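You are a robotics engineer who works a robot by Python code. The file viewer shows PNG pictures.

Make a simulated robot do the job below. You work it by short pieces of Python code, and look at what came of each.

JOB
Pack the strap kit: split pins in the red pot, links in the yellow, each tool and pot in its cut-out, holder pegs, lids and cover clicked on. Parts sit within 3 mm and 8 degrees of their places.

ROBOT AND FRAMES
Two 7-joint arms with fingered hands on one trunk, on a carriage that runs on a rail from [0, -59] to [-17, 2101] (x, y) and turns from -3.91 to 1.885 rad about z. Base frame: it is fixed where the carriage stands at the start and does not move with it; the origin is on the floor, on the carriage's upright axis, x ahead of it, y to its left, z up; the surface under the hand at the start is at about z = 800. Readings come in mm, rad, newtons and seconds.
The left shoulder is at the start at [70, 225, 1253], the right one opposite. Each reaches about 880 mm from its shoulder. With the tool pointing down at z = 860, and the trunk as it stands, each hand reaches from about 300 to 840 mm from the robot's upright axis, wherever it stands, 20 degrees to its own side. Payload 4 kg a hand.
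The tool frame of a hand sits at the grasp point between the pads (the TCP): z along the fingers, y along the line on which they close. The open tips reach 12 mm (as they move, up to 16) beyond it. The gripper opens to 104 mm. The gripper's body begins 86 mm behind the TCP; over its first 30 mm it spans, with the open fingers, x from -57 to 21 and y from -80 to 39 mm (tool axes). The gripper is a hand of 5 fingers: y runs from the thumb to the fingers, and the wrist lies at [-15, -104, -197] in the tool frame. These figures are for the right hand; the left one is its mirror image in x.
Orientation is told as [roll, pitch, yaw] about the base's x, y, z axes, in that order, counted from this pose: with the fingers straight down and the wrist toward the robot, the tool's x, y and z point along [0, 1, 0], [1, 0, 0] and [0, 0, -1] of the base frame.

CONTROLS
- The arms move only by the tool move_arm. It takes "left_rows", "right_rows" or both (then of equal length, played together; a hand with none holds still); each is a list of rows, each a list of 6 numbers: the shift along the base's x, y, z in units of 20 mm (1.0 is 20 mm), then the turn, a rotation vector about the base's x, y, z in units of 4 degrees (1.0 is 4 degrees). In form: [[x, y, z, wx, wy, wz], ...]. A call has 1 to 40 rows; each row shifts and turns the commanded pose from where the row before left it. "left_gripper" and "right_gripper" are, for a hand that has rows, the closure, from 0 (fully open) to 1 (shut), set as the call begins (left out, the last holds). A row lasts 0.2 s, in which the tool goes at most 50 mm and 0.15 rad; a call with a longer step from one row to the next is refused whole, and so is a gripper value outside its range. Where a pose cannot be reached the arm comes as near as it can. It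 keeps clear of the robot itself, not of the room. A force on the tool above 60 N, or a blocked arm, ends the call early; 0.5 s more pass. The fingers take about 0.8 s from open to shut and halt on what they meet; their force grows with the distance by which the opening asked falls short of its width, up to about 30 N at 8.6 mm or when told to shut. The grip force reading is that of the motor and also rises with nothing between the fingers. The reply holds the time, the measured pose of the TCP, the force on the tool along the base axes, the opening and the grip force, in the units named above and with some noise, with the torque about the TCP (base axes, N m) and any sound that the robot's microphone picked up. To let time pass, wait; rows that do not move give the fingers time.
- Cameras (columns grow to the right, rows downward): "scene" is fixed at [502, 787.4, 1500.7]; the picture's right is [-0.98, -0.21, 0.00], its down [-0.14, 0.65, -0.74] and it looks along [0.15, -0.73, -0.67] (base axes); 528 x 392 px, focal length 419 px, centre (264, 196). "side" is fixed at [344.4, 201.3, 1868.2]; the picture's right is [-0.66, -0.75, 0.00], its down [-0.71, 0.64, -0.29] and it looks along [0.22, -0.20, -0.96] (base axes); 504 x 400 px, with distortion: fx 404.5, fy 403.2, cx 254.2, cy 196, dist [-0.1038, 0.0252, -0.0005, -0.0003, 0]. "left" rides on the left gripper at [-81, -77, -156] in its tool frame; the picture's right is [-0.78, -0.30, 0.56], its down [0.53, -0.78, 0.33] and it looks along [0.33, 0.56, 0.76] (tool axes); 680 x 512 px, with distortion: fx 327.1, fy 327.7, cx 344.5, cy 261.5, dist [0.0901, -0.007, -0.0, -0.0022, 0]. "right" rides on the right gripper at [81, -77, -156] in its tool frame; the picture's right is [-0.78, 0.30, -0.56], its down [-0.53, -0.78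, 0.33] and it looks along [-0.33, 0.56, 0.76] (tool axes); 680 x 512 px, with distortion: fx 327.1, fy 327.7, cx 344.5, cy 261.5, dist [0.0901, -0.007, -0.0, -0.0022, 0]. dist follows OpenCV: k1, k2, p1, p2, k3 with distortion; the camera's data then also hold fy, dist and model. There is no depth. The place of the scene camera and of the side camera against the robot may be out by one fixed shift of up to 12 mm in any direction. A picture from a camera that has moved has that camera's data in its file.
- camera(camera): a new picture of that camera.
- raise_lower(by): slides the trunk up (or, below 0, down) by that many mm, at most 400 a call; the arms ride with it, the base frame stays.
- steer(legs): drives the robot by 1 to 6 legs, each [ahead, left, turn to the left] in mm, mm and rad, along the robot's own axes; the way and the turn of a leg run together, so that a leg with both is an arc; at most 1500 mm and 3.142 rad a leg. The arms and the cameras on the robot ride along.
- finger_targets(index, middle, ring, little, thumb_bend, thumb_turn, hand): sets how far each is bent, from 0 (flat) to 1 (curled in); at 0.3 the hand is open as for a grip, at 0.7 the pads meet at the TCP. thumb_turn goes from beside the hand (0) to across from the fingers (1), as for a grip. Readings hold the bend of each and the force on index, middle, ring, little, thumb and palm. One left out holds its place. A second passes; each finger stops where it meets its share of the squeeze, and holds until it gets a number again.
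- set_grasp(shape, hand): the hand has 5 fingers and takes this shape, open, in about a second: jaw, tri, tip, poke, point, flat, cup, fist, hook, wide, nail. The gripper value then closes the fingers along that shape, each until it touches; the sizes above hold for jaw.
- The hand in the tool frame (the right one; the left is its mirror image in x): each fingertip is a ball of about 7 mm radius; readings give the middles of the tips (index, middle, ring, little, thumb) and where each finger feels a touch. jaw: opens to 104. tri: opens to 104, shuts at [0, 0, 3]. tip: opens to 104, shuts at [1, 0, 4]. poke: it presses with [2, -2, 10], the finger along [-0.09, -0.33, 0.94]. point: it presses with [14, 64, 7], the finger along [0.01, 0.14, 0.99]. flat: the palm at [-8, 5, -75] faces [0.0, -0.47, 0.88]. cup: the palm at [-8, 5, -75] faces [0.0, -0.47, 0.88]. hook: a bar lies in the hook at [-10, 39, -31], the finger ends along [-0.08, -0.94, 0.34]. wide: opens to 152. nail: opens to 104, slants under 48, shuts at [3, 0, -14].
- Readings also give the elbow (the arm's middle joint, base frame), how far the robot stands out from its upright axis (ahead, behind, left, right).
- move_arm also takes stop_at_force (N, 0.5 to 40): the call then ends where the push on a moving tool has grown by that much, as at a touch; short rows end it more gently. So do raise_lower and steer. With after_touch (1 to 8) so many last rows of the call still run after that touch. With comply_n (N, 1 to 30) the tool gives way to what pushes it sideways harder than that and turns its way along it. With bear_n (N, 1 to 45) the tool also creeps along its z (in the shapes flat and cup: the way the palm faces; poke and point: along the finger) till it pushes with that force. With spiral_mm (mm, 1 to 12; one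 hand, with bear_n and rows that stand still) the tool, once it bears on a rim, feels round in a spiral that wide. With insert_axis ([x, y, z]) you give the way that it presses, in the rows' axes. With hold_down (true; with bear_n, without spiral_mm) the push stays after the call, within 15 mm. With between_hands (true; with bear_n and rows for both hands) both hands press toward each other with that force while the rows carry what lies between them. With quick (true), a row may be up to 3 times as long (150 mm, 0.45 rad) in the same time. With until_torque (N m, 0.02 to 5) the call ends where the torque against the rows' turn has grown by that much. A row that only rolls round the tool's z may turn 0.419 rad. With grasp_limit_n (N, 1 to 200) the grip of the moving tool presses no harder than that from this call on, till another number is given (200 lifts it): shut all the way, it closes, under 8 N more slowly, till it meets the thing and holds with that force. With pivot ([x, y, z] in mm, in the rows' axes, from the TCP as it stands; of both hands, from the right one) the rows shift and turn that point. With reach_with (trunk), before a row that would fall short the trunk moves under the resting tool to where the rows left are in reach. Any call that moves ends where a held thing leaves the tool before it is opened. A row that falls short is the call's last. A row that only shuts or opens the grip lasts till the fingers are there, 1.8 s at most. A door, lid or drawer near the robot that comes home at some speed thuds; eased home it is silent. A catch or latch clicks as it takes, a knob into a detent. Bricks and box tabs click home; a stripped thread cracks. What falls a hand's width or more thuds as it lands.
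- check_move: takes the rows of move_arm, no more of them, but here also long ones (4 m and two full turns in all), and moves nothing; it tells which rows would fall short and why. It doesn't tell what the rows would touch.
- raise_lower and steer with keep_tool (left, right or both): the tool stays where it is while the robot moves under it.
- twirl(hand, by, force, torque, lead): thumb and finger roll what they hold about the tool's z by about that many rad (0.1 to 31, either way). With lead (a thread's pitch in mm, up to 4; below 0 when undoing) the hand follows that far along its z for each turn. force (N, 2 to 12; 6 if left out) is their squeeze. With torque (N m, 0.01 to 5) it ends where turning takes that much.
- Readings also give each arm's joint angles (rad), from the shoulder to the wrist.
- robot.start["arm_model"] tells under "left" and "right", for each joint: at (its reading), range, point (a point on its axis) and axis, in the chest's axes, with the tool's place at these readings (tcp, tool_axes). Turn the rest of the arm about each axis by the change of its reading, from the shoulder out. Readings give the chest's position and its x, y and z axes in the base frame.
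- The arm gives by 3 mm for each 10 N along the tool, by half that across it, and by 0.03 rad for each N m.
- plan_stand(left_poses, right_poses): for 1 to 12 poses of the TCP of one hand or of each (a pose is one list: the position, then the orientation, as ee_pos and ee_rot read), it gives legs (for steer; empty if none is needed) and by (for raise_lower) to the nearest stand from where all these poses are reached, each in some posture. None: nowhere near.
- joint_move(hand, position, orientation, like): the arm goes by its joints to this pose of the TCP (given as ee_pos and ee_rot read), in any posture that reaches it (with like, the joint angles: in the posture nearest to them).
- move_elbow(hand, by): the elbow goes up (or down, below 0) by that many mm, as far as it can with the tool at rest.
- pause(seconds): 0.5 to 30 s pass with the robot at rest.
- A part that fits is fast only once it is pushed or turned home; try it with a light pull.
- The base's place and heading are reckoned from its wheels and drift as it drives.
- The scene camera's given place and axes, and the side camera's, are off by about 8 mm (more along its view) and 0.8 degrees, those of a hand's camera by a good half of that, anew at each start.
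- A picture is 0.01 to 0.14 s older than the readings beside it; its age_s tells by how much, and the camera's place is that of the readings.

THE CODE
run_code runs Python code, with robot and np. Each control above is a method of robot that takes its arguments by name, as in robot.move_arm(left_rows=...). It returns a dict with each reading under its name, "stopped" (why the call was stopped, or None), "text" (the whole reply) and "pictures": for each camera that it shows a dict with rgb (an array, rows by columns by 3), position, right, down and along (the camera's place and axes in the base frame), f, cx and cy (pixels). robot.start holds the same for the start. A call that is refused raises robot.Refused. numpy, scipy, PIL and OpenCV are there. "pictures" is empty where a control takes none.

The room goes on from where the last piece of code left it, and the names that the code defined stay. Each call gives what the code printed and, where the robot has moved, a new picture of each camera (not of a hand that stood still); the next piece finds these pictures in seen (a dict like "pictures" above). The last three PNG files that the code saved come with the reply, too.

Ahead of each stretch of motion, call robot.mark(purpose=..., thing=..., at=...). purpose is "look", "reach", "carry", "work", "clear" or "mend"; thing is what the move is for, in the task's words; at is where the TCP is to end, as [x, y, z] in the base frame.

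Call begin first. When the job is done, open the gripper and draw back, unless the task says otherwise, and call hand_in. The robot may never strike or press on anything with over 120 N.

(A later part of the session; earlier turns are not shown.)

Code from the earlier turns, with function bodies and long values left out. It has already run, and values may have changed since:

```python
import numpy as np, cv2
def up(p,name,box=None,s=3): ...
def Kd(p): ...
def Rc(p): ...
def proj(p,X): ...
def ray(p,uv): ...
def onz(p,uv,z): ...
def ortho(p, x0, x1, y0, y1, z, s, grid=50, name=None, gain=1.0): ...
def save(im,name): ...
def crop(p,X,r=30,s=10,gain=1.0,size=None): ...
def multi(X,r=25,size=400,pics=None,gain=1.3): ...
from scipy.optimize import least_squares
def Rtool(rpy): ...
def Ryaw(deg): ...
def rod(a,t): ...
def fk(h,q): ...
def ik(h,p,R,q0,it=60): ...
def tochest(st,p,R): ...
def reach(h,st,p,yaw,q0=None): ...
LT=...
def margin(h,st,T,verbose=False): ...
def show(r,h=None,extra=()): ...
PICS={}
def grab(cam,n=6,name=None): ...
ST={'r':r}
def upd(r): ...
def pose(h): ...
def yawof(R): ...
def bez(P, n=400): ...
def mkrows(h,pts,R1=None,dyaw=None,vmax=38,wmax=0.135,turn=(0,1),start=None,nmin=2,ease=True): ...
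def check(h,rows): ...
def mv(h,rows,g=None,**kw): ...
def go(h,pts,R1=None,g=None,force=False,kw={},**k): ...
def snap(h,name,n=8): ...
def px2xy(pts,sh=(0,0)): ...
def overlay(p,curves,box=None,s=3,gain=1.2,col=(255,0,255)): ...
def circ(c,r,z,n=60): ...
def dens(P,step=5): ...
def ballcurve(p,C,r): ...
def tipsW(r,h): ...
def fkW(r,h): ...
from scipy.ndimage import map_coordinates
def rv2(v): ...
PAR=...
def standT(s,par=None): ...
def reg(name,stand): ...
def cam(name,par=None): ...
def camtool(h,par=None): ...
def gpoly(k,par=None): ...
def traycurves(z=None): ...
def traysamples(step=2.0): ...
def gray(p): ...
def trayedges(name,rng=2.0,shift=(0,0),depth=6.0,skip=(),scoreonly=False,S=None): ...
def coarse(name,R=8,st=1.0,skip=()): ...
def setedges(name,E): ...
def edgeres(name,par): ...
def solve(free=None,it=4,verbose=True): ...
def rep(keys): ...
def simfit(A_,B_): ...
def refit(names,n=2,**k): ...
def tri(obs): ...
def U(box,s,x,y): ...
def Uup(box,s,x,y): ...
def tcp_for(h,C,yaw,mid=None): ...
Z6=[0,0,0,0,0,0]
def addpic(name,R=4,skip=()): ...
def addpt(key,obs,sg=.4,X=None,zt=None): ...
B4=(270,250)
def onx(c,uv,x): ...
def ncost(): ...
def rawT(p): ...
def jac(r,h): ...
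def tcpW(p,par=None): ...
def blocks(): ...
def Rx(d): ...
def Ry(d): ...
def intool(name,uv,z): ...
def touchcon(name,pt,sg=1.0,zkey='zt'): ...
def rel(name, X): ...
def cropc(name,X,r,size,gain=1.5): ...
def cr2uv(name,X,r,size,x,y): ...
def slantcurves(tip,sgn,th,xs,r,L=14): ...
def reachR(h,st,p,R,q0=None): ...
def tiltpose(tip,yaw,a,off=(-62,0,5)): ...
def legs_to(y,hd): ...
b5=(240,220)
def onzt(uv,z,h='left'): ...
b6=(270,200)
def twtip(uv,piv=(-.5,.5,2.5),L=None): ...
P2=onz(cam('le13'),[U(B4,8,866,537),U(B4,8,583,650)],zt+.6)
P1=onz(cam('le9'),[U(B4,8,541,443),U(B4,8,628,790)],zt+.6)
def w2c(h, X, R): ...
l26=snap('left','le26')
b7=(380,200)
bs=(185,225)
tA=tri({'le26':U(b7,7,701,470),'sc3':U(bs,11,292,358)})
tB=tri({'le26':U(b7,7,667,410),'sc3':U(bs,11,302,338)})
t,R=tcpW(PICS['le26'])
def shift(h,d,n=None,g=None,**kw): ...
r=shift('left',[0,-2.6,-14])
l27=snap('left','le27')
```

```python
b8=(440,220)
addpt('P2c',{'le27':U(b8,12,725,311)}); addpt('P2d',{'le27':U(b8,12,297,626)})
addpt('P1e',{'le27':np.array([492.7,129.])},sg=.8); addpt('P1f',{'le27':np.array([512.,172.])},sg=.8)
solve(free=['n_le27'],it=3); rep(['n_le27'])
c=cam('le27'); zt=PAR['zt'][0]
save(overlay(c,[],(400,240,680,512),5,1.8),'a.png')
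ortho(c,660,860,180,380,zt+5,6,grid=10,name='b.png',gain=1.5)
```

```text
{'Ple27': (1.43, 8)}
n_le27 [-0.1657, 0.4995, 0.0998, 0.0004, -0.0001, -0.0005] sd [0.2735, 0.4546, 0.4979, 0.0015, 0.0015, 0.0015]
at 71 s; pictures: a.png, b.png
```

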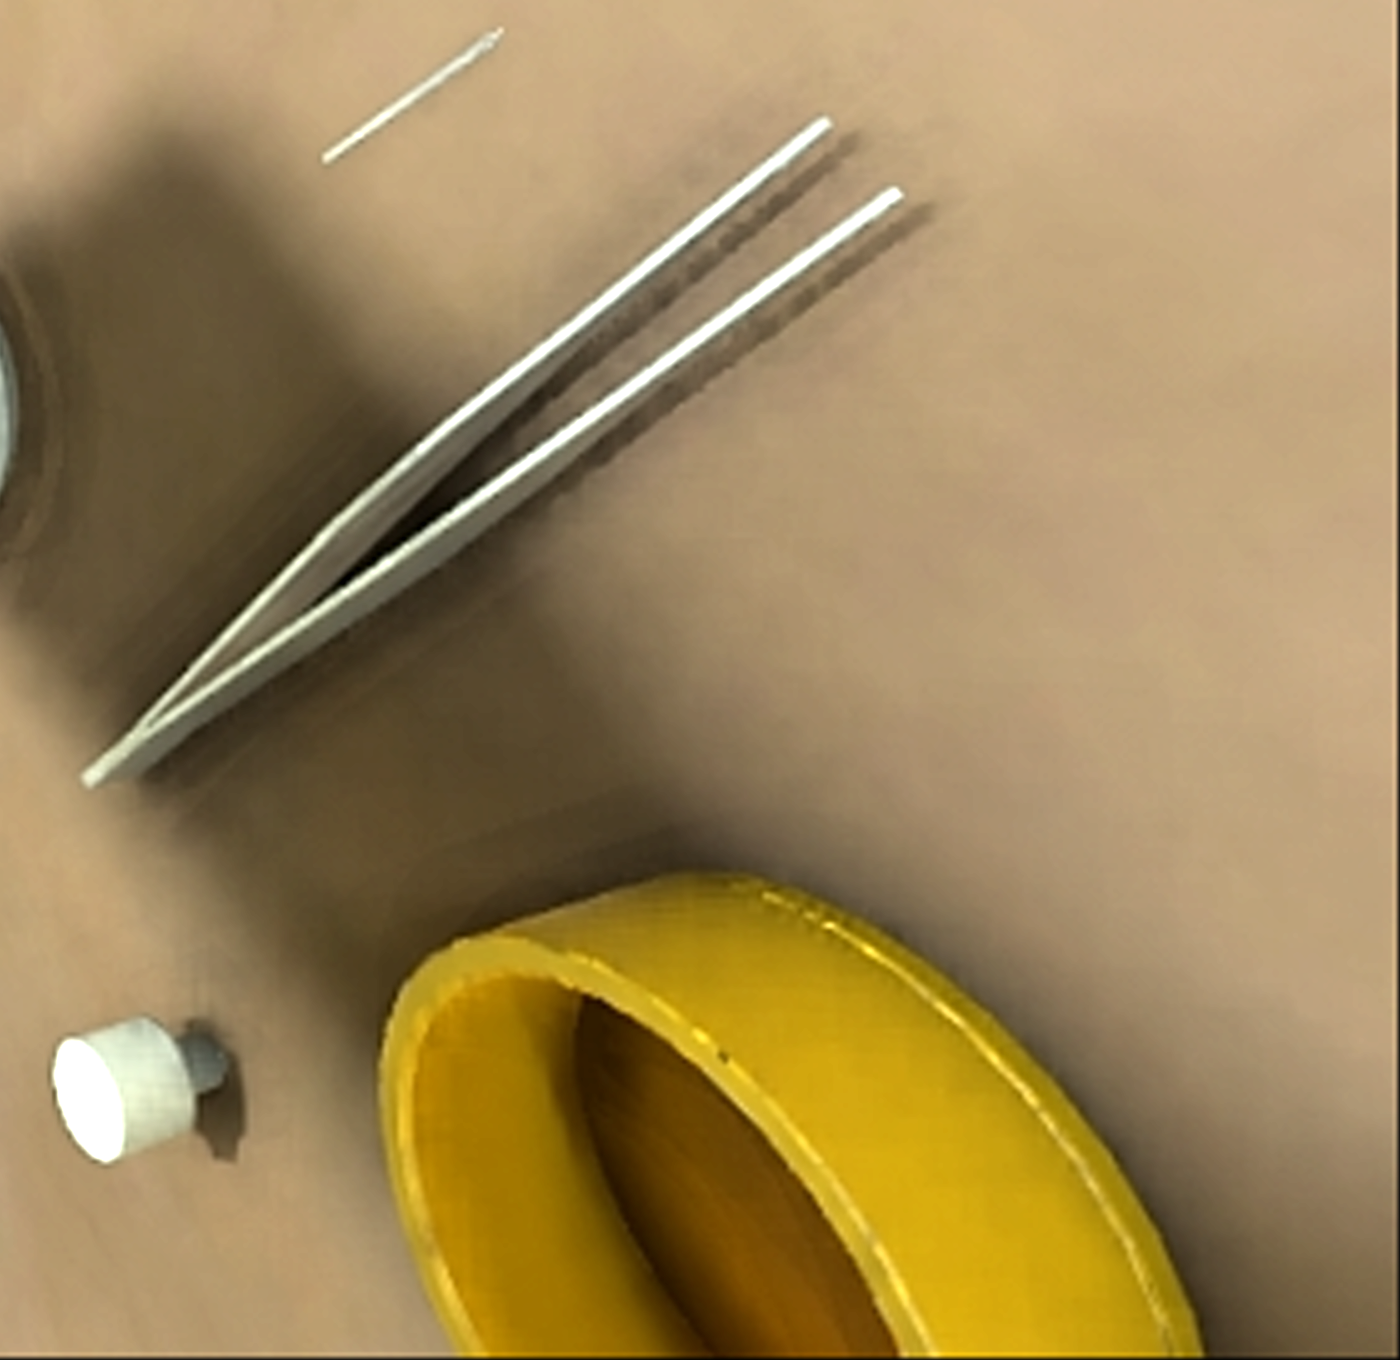

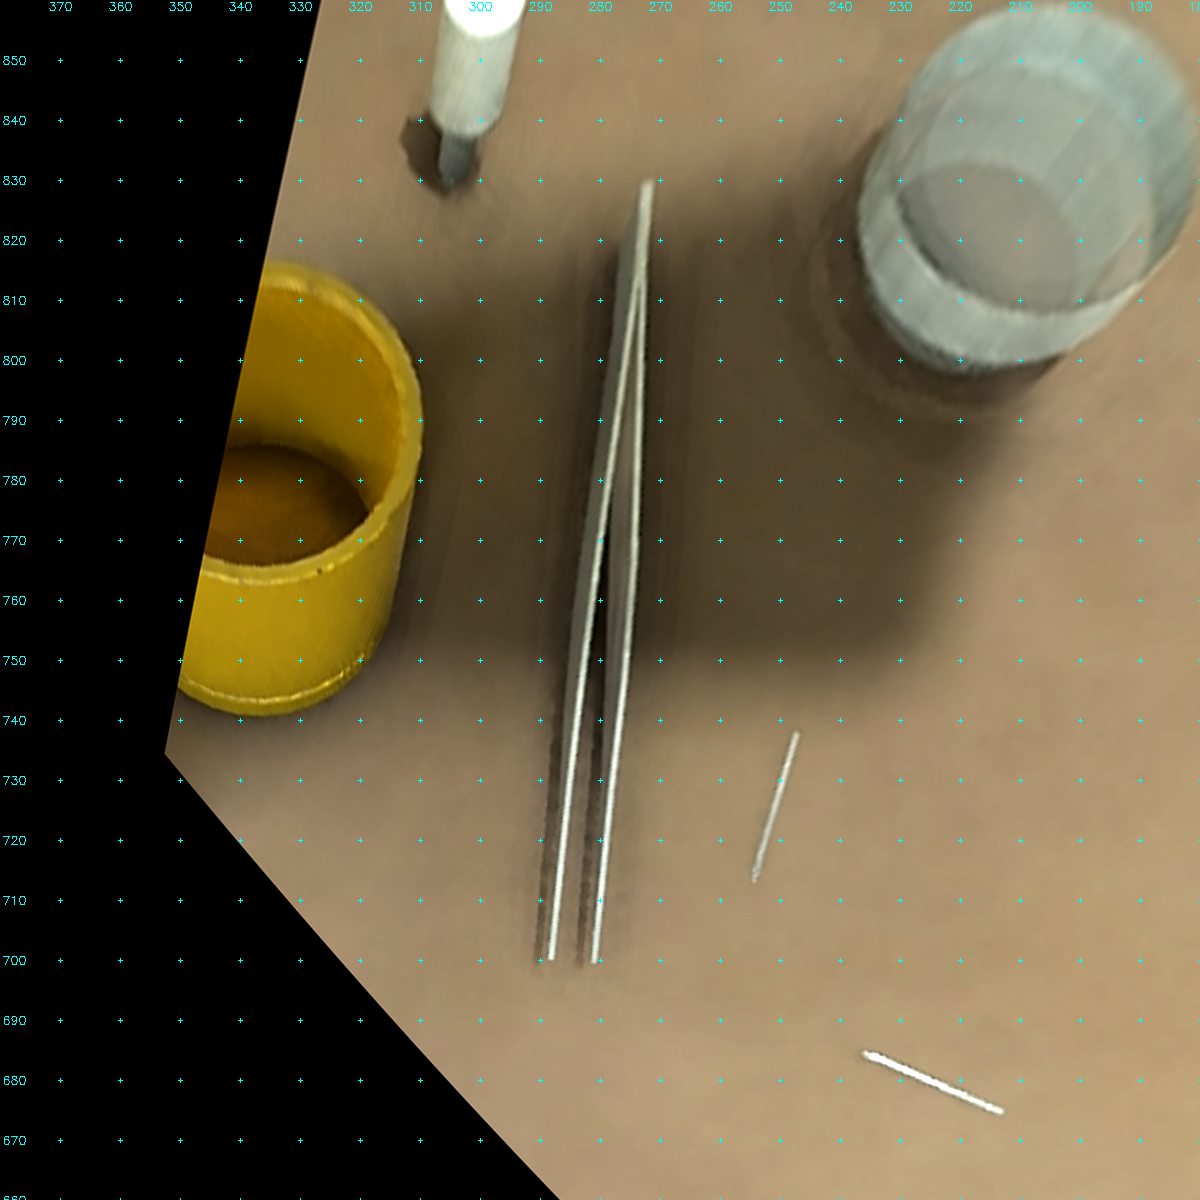

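```python
off=(-82.3,-4,16)
TW={'tw':([781,277,813],Ryaw(-95)),'P4':tiltpose([571,73,815],-88,35,off),'P3':tiltpose([656,1,809],-5,35,off),'P3b':tiltpose([656,1,809],-25,35,off),'P1':tiltpose([680,222,802],-30,35,off),'P2':tiltpose([730,250,802],-98,35,off),
 'redA':tiltpose([683,400,815],-70,45,off),'redB':tiltpose([683,400,815],-30,45,off),'twT':([620,-62,822],Ryaw(1.5))}
for k in ['L1','L2','L3','yel','red','redT','yelT']: TW[k]=(LT[k][0],Ryaw(LT[k][1]))
for st in [(110,-.92,1252),(110,-.92,1200),(110,-.92,1160),(160,-.92,1200),(200,-.92,1252)]:
    print(st,{k:(lambda o:(round(float(o[0]),2),int(o[1])))(reachR('left',st,*v)) for k,v in TW.items()})
ct=camtool('left')
for x in (-8,-10): print(onx(ct,U(b5,5,525,665),x))
```

```text
(110, -0.92, 1252) {'tw': (-0.21, 4), 'P4': (0.43, 4), 'P3': (0.14, 6), 'P3b': (0.43, 6), 'P1': (0.52, 1), 'P2': (0.7, 1), 'redA': (0.25, 1), 'redB': (0.37, 1), 'twT': (0.45, 6), 'L1': (0.5, 1), 'L2': (0.21, 1), 'L3': (0.23, 1), 'yel': (0.75, 4), 'red': (0.53, 1), 'redT': (0.42, 4), 'yelT': (0.29, 4)}
(110, -0.92, 1200) {'tw': (0.15, 4), 'P4': (0.34, 4), 'P3': (0.03, 6), 'P3b': (0.32, 6), 'P1': (0.52, 4), 'P2': (0.7, 1), 'redA': (0.35, 1), 'redB': (0.39, 1), 'twT': (0.31, 6), 'L1': (0.41, 6), 'L2': (0.28, 1), 'L3': (0.26, 1), 'yel': (0.73, 6), 'red': (0.55, 1), 'redT': (0.31, 4), 'yelT': (0.18, 4)}
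(110, -0.92, 1160) {'tw': (0.27, 4), 'P4': (0.28, 4), 'P3': (0.02, 6), 'P3b': (0.25, 6), 'P1': (0.46, 4), 'P2': (0.73, 1), 'redA': (0.44, 1), 'redB': (0.44, 1), 'twT': (0.21, 6), 'L1': (0.31, 6), 'L2': (0.28, 4), 'L3': (0.18, 6), 'yel': (0.62, 6), 'red': (0.52, 6), 'redT': (0.24, 4), 'yelT': (0.11, 4)}
(160, -0.92, 1200) {'tw': (0.29, 4), 'P4': (0.36, 4), 'P3': (0.02, 6), 'P3b': (0.28, 6), 'P1': (0.51, 4), 'P2': (0.74, 1), 'redA': (0.31, 1), 'redB': (0.4, 1), 'twT': (0.3, 6), 'L1': (0.48, 6), 'L2': (0.25, 4), 'L3': (0.26, 1), 'yel': (0.76, 6), 'red': (0.57, 1), 'redT': (0.39, 6), 'yelT': (0.28, 4)}
(200, -0.92, 1252) {'tw': (0.17, 4), 'P4': (0.49, 4), 'P3': (0.11, 6), 'P3b': (0.36, 6), 'P1': (0.61, 4), 'P2': (0.78, 1), 'redA': (0.16, 1), 'redB': (0.41, 1), 'twT': (0.44, 6), 'L1': (0.55, 1), 'L2': (0.23, 1), 'L3': (0.23, 1), 'yel': (0.82, 1), 'red': (0.55, 1), 'redT': (0.53, 6), 'yelT': (0.47, 4)}
[ -8.         -25.07878184 -15.13724938]
[-10.         -26.47382663 -18.70203699]
at 71 s; pictures: none, as the robot has not moved
```

```python
b9=(400,240)
tA=onz(c,U(b9,5,898,191),zt+5.5); tB=onz(c,U(b9,5,828,121),zt+5.5); tJ=onz(c,U(b9,5,88,781),zt+9.7); Tm=(tA+tB)/2; d=tJ-Tm; d[2]=0; print(tA,tB,tJ,np.linalg.norm(d)); d/=np.linalg.norm(d)
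G=Tm+d*82; ywT=np.degrees(np.arctan2(d[1],d[0]))-90; G[2]=zt+12.2+13
robot.mark(purpose='mend',thing='tweezers',at=[float(G[0]),float(G[1]),813])
r=upd(robot.raise_lower(by=-65,keep_tool='left')); show(r)
tg,Rc_=w2c('left',G+[.5,0,0],Ryaw(ywT)); print(tg,ywT)
r=go('left',[tg+[0,-3,30],tg],Rc_,g=0.875,turn=(0,.75),vmax=25,kw=dict(grasp_limit_n=4)); show(r,'left')
l28=snap('left','le28'); reg('le28','s2')
save(overlay(l28,[],(270,200,510,380),5,1.8),'a.png')
```

```text
[699.85921097 288.38055594 807.41399523] [699.29688868 281.31506623 807.41399523] [822.262386   274.58933201 811.61399523] 123.11248000943364
stopped: None t 72.6
left pos [781.2, 235.0, 864.6] rot [34.7, 0.2, -98.0] F [0.3, 1.0, -0.5] w 1.4 g 0.0
   ff [0.1, 0.0, 0.1, 0.0, 0.1, 0.0] tips [-1.1, 9.1, 4.3] [0.1, -10.8, 2.8] q [-0.653, 0.976, 0.845, 1.417, 1.737, -0.983, -1.768] el [392.5, 444.7, 1040.8]
right pos [518.6, -243.2, 1026.2] rot [0.1, 0.0, 0.7] F [0.0, -0.3, 0.6] w 103.4 g 0.0
   ff [0.0, 0.0, 0.0, 0.1, 0.0, 0.0] tips [5.9, 58.4, 3.6] [0.2, -58.3, 1.6] q [1.14, -0.291, -0.705, 1.133, 0.623, -1.482, 0.007] el [131.6, -254.6, 1067.1]
   chest [-0.2, 108.4, 1188.3] base [-1.4, 106.4, -0.921]
[779.34892867 277.18387963 824.57887128] -94.77977421358634
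stopped: None t 74.5
left pos [779.9, 275.9, 824.7] rot [-0.5, 0.2, -94.8] F [-0.1, -0.5, -0.6] w 10.5 g 0.0
   ff [0.0, 0.1, 0.1, 0.0, 0.1, 0.1] tips [0.7, 12.9, 3.6] [0.0, -14.7, 2.8] q [0.016, 1.265, 0.059, 0.672, 1.965, -1.452, -1.717] el [488.8, 369.3, 1089.0]
   extra {"left joints allow a turn about the tool's z of": [0.175, -1.047]}
   chest [-0.1, 108.3, 1188.3] base [-1.4, 106.4, -0.921]
at 75 s; pictures: scene, right, left, side, a.png
```

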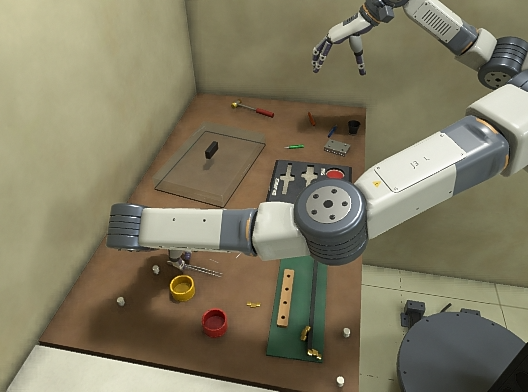

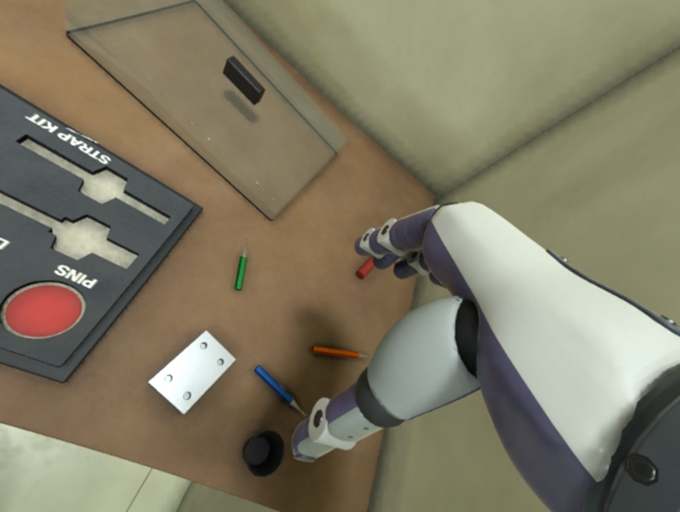

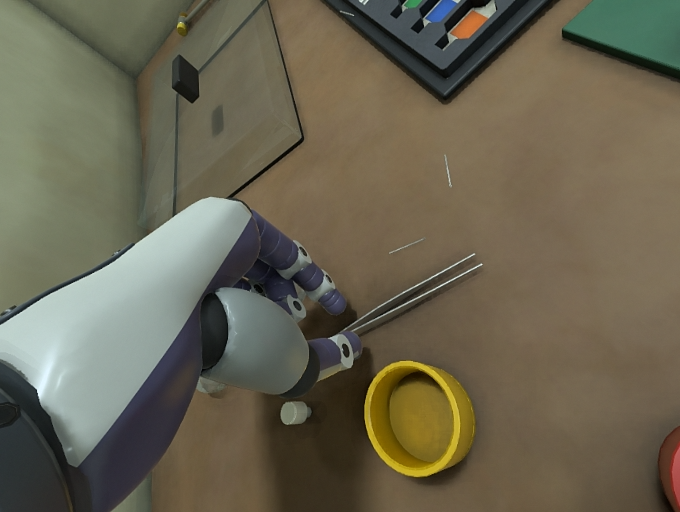

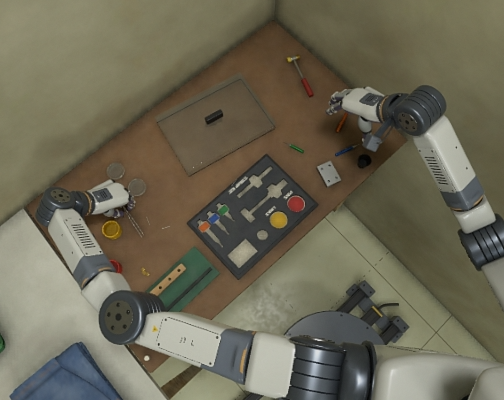

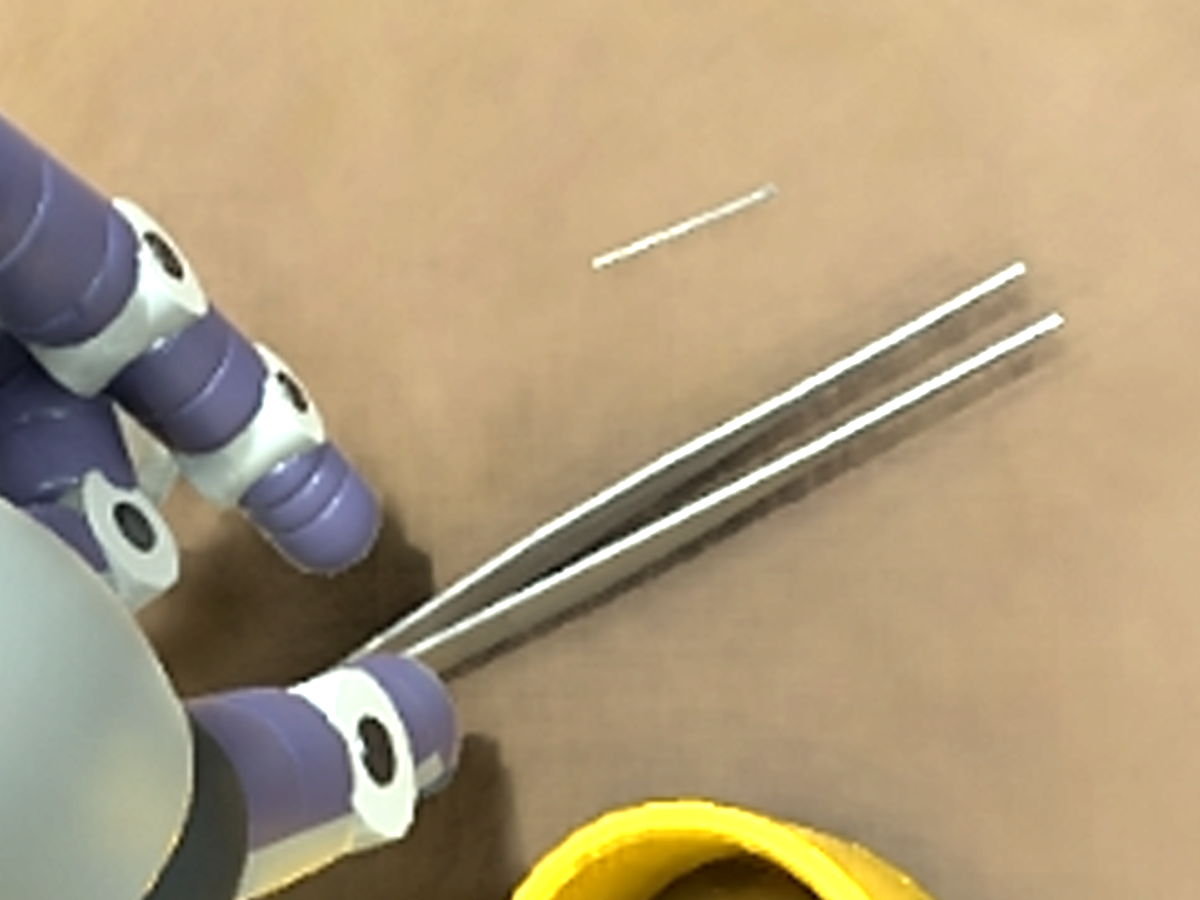

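```python
addpt('P2c',{'le28':U(b6,5,775,188)}); addpt('P2d',{'le28':U(b6,5,594,265)}); addpic('le28')
solve(it=2,verbose=False); zt=PAR['zt'][0]
tp,_=intool('le28',[U(b6,5,1060,319),U(b6,5,1023,267)],zt+5.5); mid,_=intool('le28',[U(b6,5,395,645)],zt+9.7); t,R=tcpW(PICS['le28']); print(tp,mid,t[2]-zt)
Tm=tp.mean(0); d=mid[0]-Tm; d[2]=0; d/=np.linalg.norm(d); G=Tm+d*82; dy=np.degrees(np.arctan2(d[1],d[0])); print(G,dy)
p0,Rs=pose('left'); tg=p0+Rs@np.array([G[0]+.5,G[1]+.5,0]); tg[2]=p0[2]-(t[2]-zt)+12.2+1.0
r=go('left',[tg],Ryaw(yawof(Rs)-dy),vmax=6)
r=mv('left',[Z6]*4,bear_n=4); show(r,'left')
r=mv('left',[Z6]*4,g=0.995,bear_n=3,grasp_limit_n=3.5); show(r,'left')
r=mv('left',[[0,0,.1,0,0,0],[0,0,.15,0,0,0]]); show(r,'left')
l29=snap('left','le29'); reg('le29','s2')
r=mv('left',[Z6]*5,grasp_limit_n=1.5); show(r,'left')
l30=snap('left','le30'); reg('le30','s2')
save(np.vstack([overlay(l29,[],(300,230,510,350),5,1.8),overlay(l30,[],(300,230,510,350),5,1.8)]),'a.png')
```

```text
le28 coarse [7.6 0.  0. ] 43
[[-83.5  -4.7  20.8]
 [-83.4   2.6  20.8]] [[ 1.9 -0.6 16.3]] 26.03851781454489
[-1.45113971 -0.61766857 20.8       ] 0.3020839118479799
stopped: None t 77.0
left pos [779.5, 279.4, 810.9] rot [-0.3, -0.1, -95.2] F [0.4, 1.1, 2.8] w 15.1 g 3.6
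   ff [0.1, 0.0, 0.0, 0.0, 2.9, 0.1] tips [-1.9, 9.9, 3.4] [-0.1, -10.8, 1.9] q [0.086, 1.234, 0.024, 0.613, 1.932, -1.463, -1.766] el [494.9, 362.5, 1078.4]
   extra {'left_mean force': [-0.02, 0.13, 2.93], 'left_touch': [None, None, None, None, [-2.9, -13.6, 11.4]], 'right_mean force': [-0.09, -0.14, 0.23], "left joints allow a turn about the tool's z of": [0.175, -1.047]}
   chest [-1.3, 109.7, 1188.9] base [-1.4, 106.4, -0.921]
stopped: None t 78.2
left pos [779.4, 278.0, 810.2] rot [-0.3, -0.2, -95.2] F [0.0, 0.5, 3.0] w 12.5 g 3.7
   ff [1.8, 0.0, 0.1, 0.0, 1.4, 0.1] tips [-1.4, 9.2, 3.3] [0.5, -9.8, 2.7] q [0.084, 1.234, 0.024, 0.614, 1.934, -1.463, -1.766] el [494.9, 362.5, 1078.4]
   extra {'left_mean force': [0.21, -0.07, 2.84], 'left_touch': [[-3.7, 9.1, 9.4], None, None, None, [-2.8, -11.4, 9.1]], 'right_mean force': [0.15, 0.03, -0.05], "left joints allow a turn about the tool's z of": [0.175, -1.047]}
   chest [-1.2, 109.5, 1188.8] base [-1.4, 106.4, -0.921]
stopped: None t 79.0
left pos [779.8, 277.8, 814.3] rot [0.3, 0.1, -95.3] F [0.8, -0.6, 0.1] w 12.0 g 3.2
   ff [0.4, 0.0, 0.0, 0.0, 0.4, 0.0] tips [-1.4, 9.2, 3.3] [-1.1, -9.5, 1.6] q [0.033, 1.244, 0.054, 0.651, 1.951, -1.449, -1.752] el [491.8, 366.6, 1083.1]
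   extra {'left_touch': [[-2.1, 0.9, 3.1], None, None, None, [-0.3, -2.1, 2.0]], "left joints allow a turn about the tool's z of": [0.175, -1.047]}
   chest [-1.3, 108.7, 1188.5] base [-1.4, 106.4, -0.921]
stopped: stopped in row 4 (left hand): the held thing left the tool; the commanded pose is now the measured one t 80.2
left pos [780.0, 277.7, 814.5] rot [0.3, 0.0, -95.3] F [0.3, -0.2, 0.3] w 1.9 g 1.6
   ff [0.8, 0.0, 0.1, 0.0, 0.8, 0.1] tips [-1.4, 8.1, 4.1] [-0.2, -8.6, 2.5] q [0.033, 1.244, 0.054, 0.649, 1.951, -1.449, -1.754] el [493.5, 363.8, 1082.2]
   extra {'left_mean force': [0.14, -0.08, -0.07], 'left_touch': [[-1.0, 1.7, 5.2], None, None, None, [-0.8, -3.1, 5.3]], 'right_mean force': [0.05, 0.24, 0.12], "left joints allow a turn about the tool's z of": [0.175, -1.047], 'stopped in row 4 (left hand)': 'the held thing left the tool; the commanded pose is now the measured one'}
   chest [-1.3, 108.6, 1188.6] base [-1.4, 106.4, -0.921]
at 80 s; pictures: scene, left, side, a.png
```

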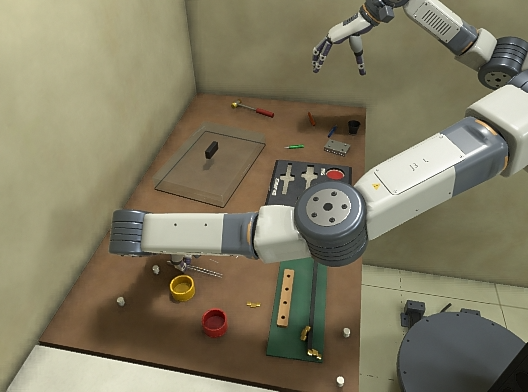

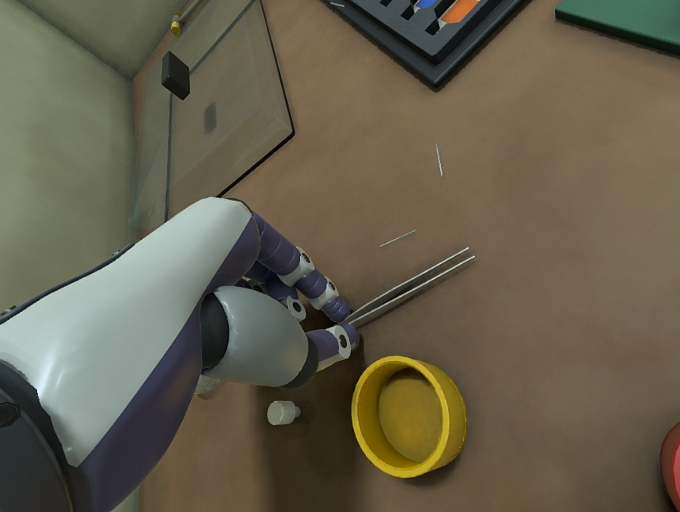

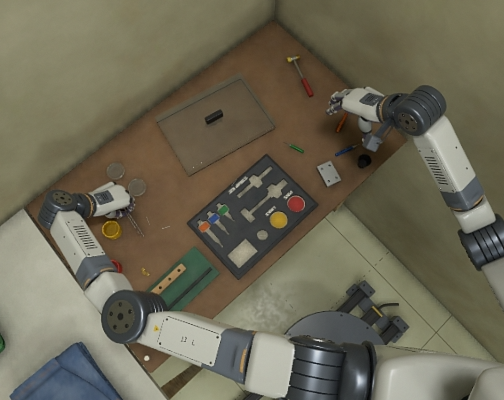

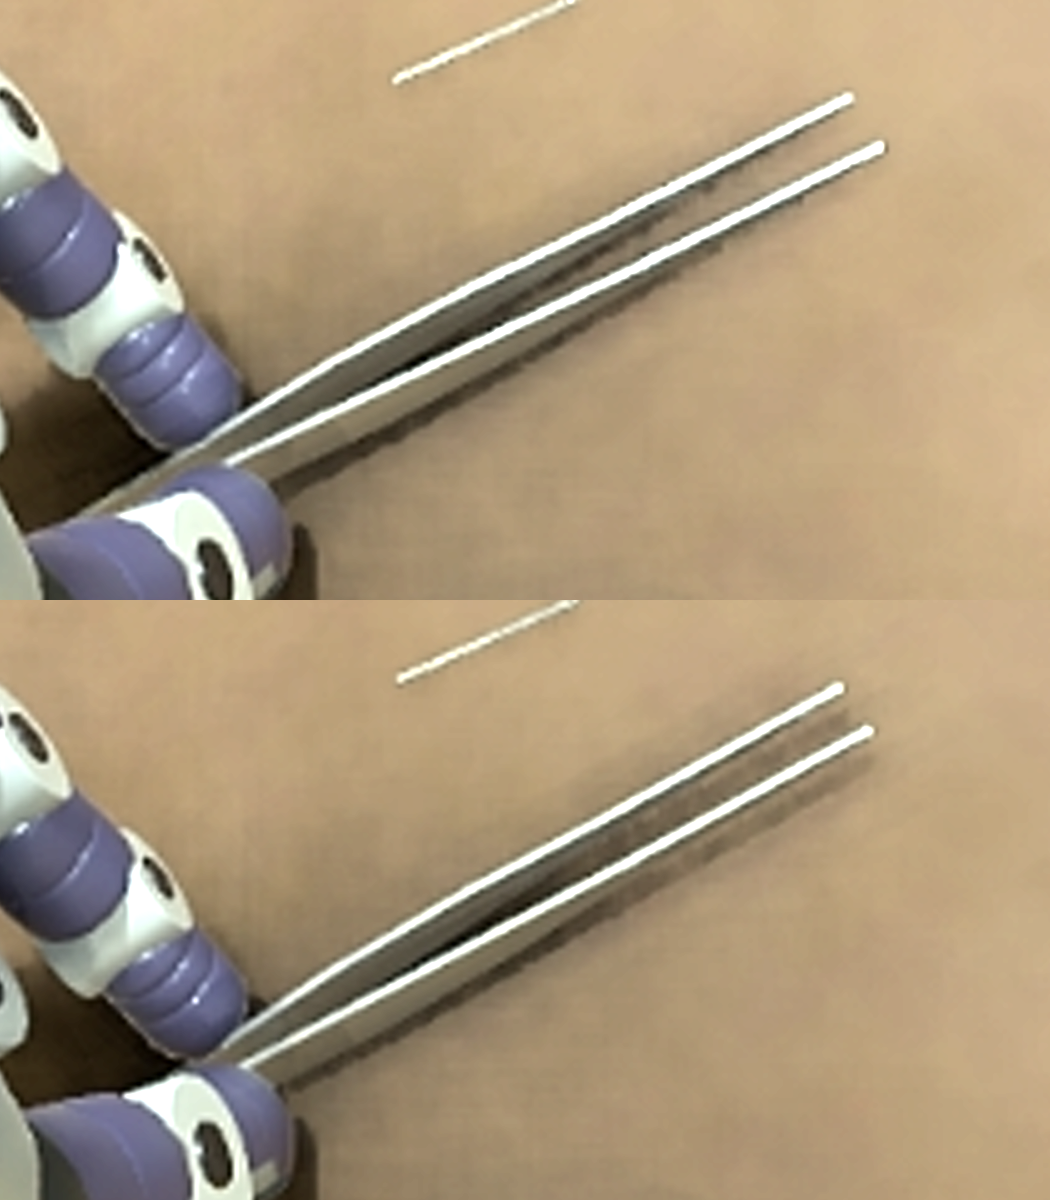

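```python
def brief(r,h='left'):
    f=np.array(r[h+'_fingertips']); print(r['t'],'stop',r['stopped'],'| pos',r[h+'_ee_pos'],'w',r[h+'_gripper_width'],'g',r[h+'_grasp_force'],'ff',[r[h+'_finger forces'][i] for i in (0,1,4)],'dist',np.linalg.norm(f[0]-f[4]).round(1),'tips',f[0].tolist(),f[4].tolist(),'F',r.get(h+'_mean force',r[h+'_ft_force']),'touch',r.get(h+'_touch'),{k:v for k,v in r.items() if 'sound' in k.lower() or 'heard' in k.lower()})
robot.mark(purpose='work',thing='tweezers',at=ST['r']['left_ee_pos'])
ims=[]
r=mv('left',[Z6]*4,g=1,grasp_limit_n=1.5); brief(r); ims.append(snap('left','le31'))
r=mv('left',[Z6]*4,grasp_limit_n=4.5); brief(r); ims.append(snap('left','le32'))
r=mv('left',[Z6]*5,grasp_limit_n=1.5); brief(r); ims.append(snap('left','le33'))
save(np.vstack([overlay(p,[],(300,230,510,340),4,1.8) for p in ims]),'a.png')
```

```text
81.1 stop None | pos [780.0, 277.8, 814.3] w 3.5 g 1.4 ff [1.1, 0.1, 1.1] dist 15.5 tips [0.0, 6.9, 3.7] [-0.2, -8.6, 2.5] F [0.01, 0.16, 0.21] touch [[-0.9, 2.2, 5.0], None, None, None, [-1.3, -1.5, 5.6]] {}
82.1 stop None | pos [780.0, 277.7, 814.6] w 3.9 g 4.4 ff [3.0, 0.0, 3.0] dist 12.6 tips [-1.8, 6.0, 2.4] [-0.3, -6.5, 2.1] F [0.03, 0.28, 0.27] touch [[-0.8, 1.1, 5.1], None, None, None, [-0.9, -1.9, 4.8]] {}
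83.5 stop None | pos [780.0, 277.8, 814.7] w 3.9 g 1.7 ff [1.3, 0.0, 1.1] dist 15.7 tips [-0.4, 7.8, 3.8] [-0.6, -7.8, 1.7] F [-0.2, -0.49, 0.91] touch [[-0.8, 1.2, 6.2], None, None, None, [-0.4, -2.2, 6.0]] {}
at 84 s; pictures: scene, side, a.png
```

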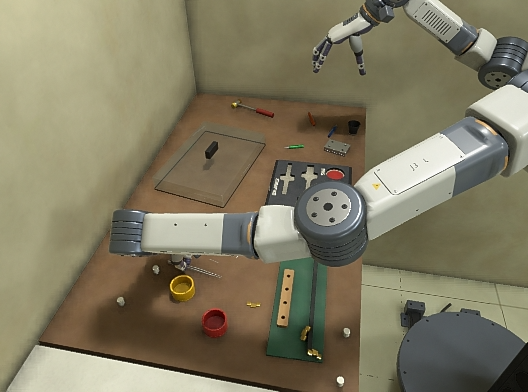

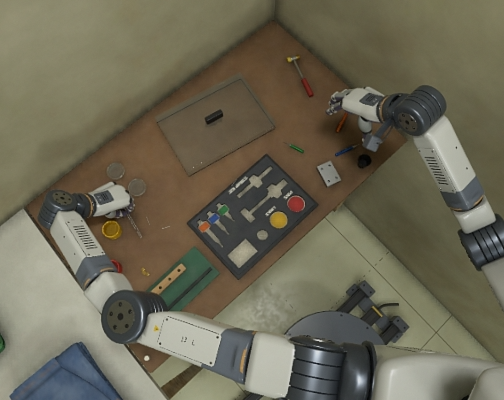

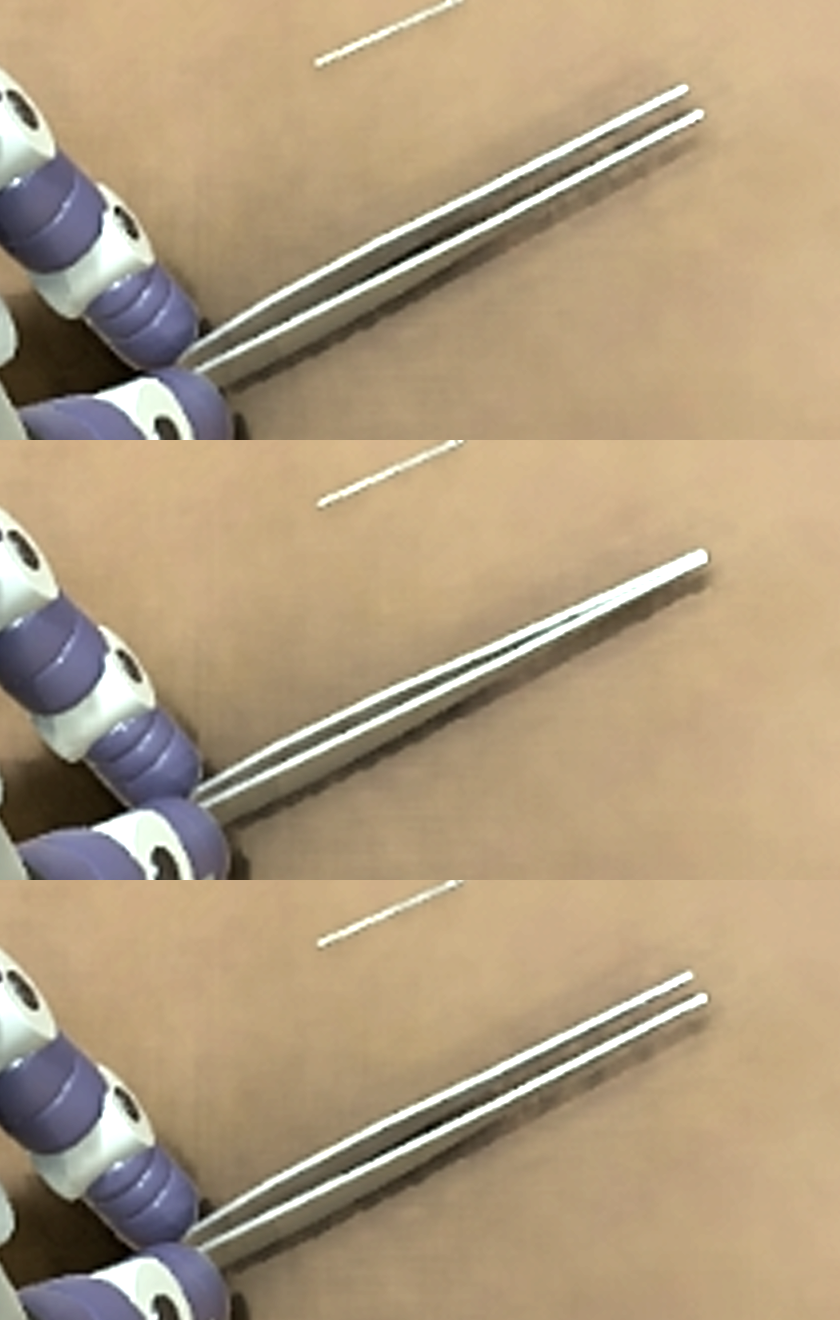

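```python
for k in ['le31','le32','le33']: reg(k,'s2')
addpt('P2c',{'le33':np.array([415.8,229.6])},sg=1.0); addpt('P2d',{'le33':U((300,230),4,318,63)},sg=.6)
def fitcurves(model,x0,names,rng=(3,1.5,1.2),prior=None,minG=6,mask=None,verbose=True,chan=None):
    # model(x,c) -> list of (Nx3 polyline, sign) ; sign 0 any, +1 brighter to the left normal, -1 darker
    x=np.array(x0,float); cams={n:(cam(n) if isinstance(n,str) else n) for n in names} if isinstance(names[0],str) else {i:n for i,n in enumerate(names)}
    for R_ in rng:
        obs=[]
        for n,c in cams.items():
            I=c['rgb'].astype(np.float32) if chan is None else chan(c['rgb'].astype(np.float32))[...,None]
            for ci,cv in enumerate(model(x,c)):
                P,sg,ok=(cv+(None,))[:3] if isinstance(cv,tuple) else (cv,0,None)
                u=proj(c,P); t=np.gradient(u,axis=0); t/=np.linalg.norm(t,axis=1,keepdims=True)+1e-9; nn=np.c_[-t[:,1],t[:,0]]
                ts=np.arange(-R_-1,R_+1.01,.25); pr=0
                for o in (-.6,0,.6):
                    Q=u[:,None]+nn[:,None]*ts[None,:,None]+t[:,None]*o
                    pr=pr+np.stack([map_coordinates(I[...,k],[Q[...,1],Q[...,0]],order=1) for k in range(I.shape[2])],-1)/3
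                D=pr[:,4:]-pr[:,:-4]; g=np.linalg.norm(D,axis=2) if sg==0 else sg*D.sum(2)/np.sqrt(I.shape[2]); tc=ts[2:-2]
                H,W=I.shape[:2]
                for j in range(len(u)):
                    if ok is not None and not ok[j]: continue
                    if not(4<u[j,0]<W-5 and 4<u[j,1]<H-5): continue
                    if mask and not mask(n,u[j]): continue
                    k=np.argmax(g[j]*np.exp(-.5*(tc/(R_*1.3))**2))
                    if g[j,k]<minG or k<2 or k>len(tc)-3: continue
                    k0=max(0,k-3);k1=k+4; w=np.clip(g[j,k0:k1]-.5*g[j,k],0,None); tt=(w*tc[k0:k1]).sum()/w.sum()
                    obs.append((n,ci,j,u[j]+nn[j]*tt,nn[j]))
        grp={}
        for o in obs: grp.setdefault((o[0],o[1]),[]).append(o)
        grp={k:(np.array([o[2] for o in v]),np.array([o[3] for o in v]),np.array([o[4] for o in v])) for k,v in grp.items()}
        def res(x):
            out=[];M={n:model(x,c) for n,c in cams.items()}
            for (n,ci),(J,uv,nn) in grp.items():
                cv=M[n][ci]; P=cv[0] if isinstance(cv,tuple) else cv
                out.append(np.sum((proj(cams[n],P[J])-uv)*nn,1))
            if prior is not None: out.append((x-np.array(x0))/np.array(prior)*.5)
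            return np.concatenate(out)
        s=least_squares(res,x,loss='cauchy',f_scale=.5,diff_step=None,x_scale=1.0); x=s.x
    if verbose: print('fit',x.round(2).tolist(),'n',len(obs),'med',np.median(np.abs(s.fun)).round(2))
    return x
def drawmodel(name,model,x,box,s,gain=1.4):
    c=cam(name) if isinstance(name,str) else name; cs=[]
    for cv in model(x,c):
        P,sg,ok=(cv+(None,))[:3] if isinstance(cv,tuple) else (cv,0,None)
        if ok is None: cs.append(P)
        else:
            idx=np.where(ok)[0]
            for seg in np.split(idx,np.where(np.diff(idx)>1)[0]+1):
                if len(seg)>1: cs.append(P[seg])
    return overlay(c,cs,box,s,gain)
def facing(P,ctr,c,th=0.15):
    n=P[:,:2]-ctr[:2]; n/=np.linalg.norm(n,axis=1,keepdims=True); v=c['position'][:2]-P[:,:2]; v/=np.linalg.norm(v,axis=1,keepdims=True); return np.sum(n*v,1)
def potmodel(x,c):
    cx,cy,z0,H,Ro,Ri=x; a=circ((cx,cy),Ro,z0+H,72); b=circ((cx,cy),Ri,z0+H,72); d=circ((cx,cy),Ro,z0+.7,72)
    return [(a,0,facing(a,x,c)<-.15),(b,0),(d,0,facing(d,x,c)>.3)]
solve(it=2,verbose=False); zt=PAR['zt'][0]
YEL=fitcurves(potmodel,[769,339,zt,25,22.5,20],['le28','le27','le26','le13','le10','le0'],rng=(5,3,1.5),prior=[10,10,.3,5,3,3])
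RED=fitcurves(potmodel,[683,400,zt,*YEL[3:]],['le0','sc0','si0'],rng=(2,1.5,1.2),prior=[10,10,.01,.01,.01,.01])
save(np.hstack([drawmodel('le28',potmodel,YEL,(350,345,490,490),5),drawmodel('le27',potmodel,YEL,(465,367,650,512),5)]),'a.png')
```

```text
fit [767.28, 337.51, 804.03, 22.8, 23.4, 20.31] n 462 med 0.35
fit [681.35, 398.75, 802.47, 22.8, 21.81, 20.31] n 404 med 0.38
at 84 s; pictures: a.png
```

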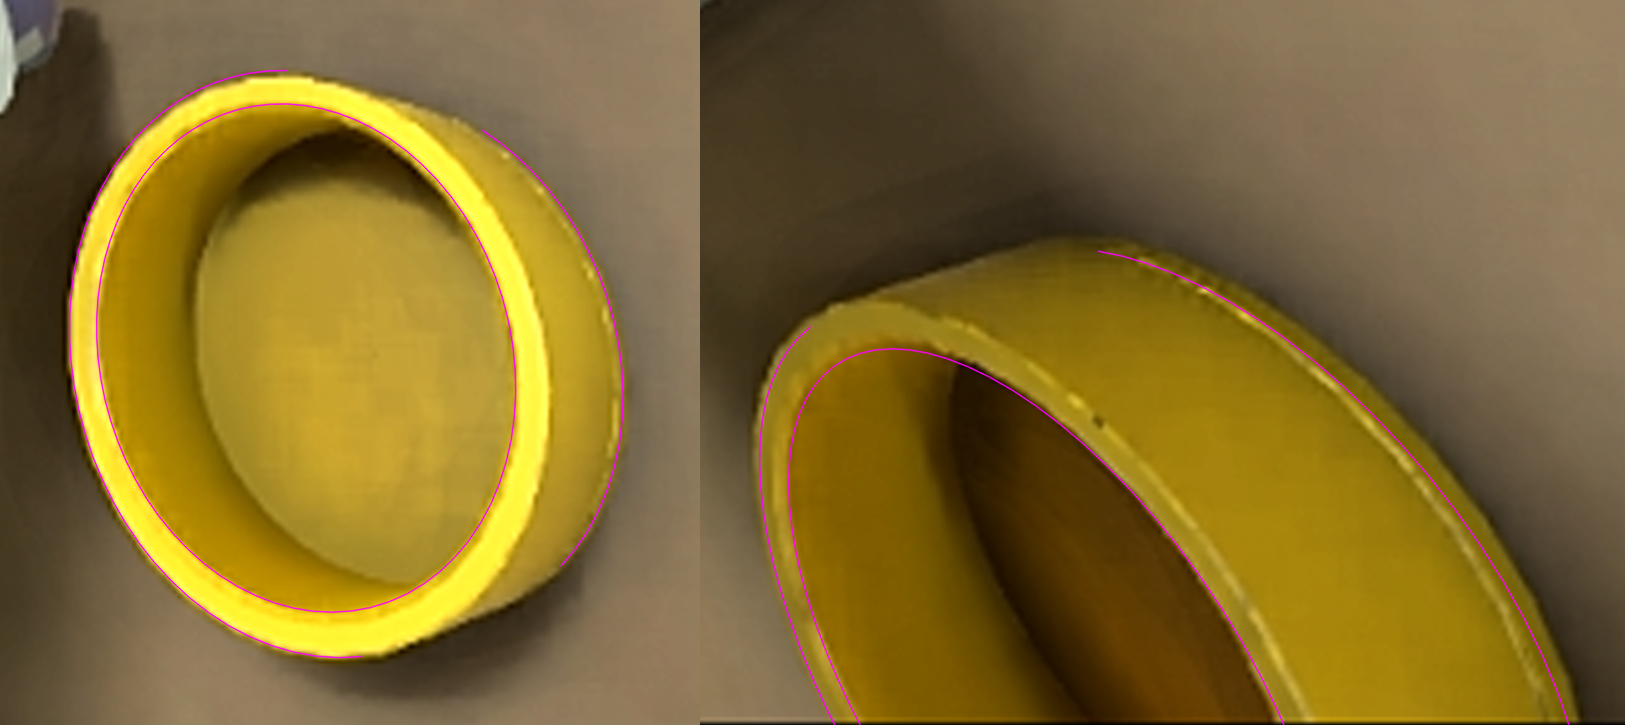

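```python
print(PAR['zt'],PAR['zf'])
rim=YEL[2]+YEL[3]
p0,Rs=pose('left'); Cc=rel('le33',[YEL[0],YEL[1],rim]); print(Cc)
tg=Cc-Rs@np.array([-.6,-.5,0])+[0,0,19]
robot.mark(purpose='mend',thing='tweezers',at=(tg-[0,0,10]).round(1).tolist())
r=go('left',[[p0[0],p0[1],tg[2]+12],tg+[0,0,10],tg],Ryaw(yawof(Rs)),vmax=14); brief(r)
l34=snap('left','le34'); reg('le34','s2')
save(drawmodel('le34',potmodel,YEL,(270,200,510,400),5,1.5),'a.png')
```

```text
[802.47385408] [818.01179112]
[764.31343244 335.9180783  823.79214737]
84.6 stop stopped in row 4 (left hand): the held thing left the tool; the commanded pose is now the measured one | pos [780.4, 277.7, 825.9] w 0.0 g 1.2 ff [0.0, 0.0, 0.0] dist 13.7 tips [-0.8, 6.3, 5.4] [0.4, -7.2, 3.7] F [0.0, -0.3, 0.3] touch None {}
at 85 s; pictures: scene, left, side, a.png
```

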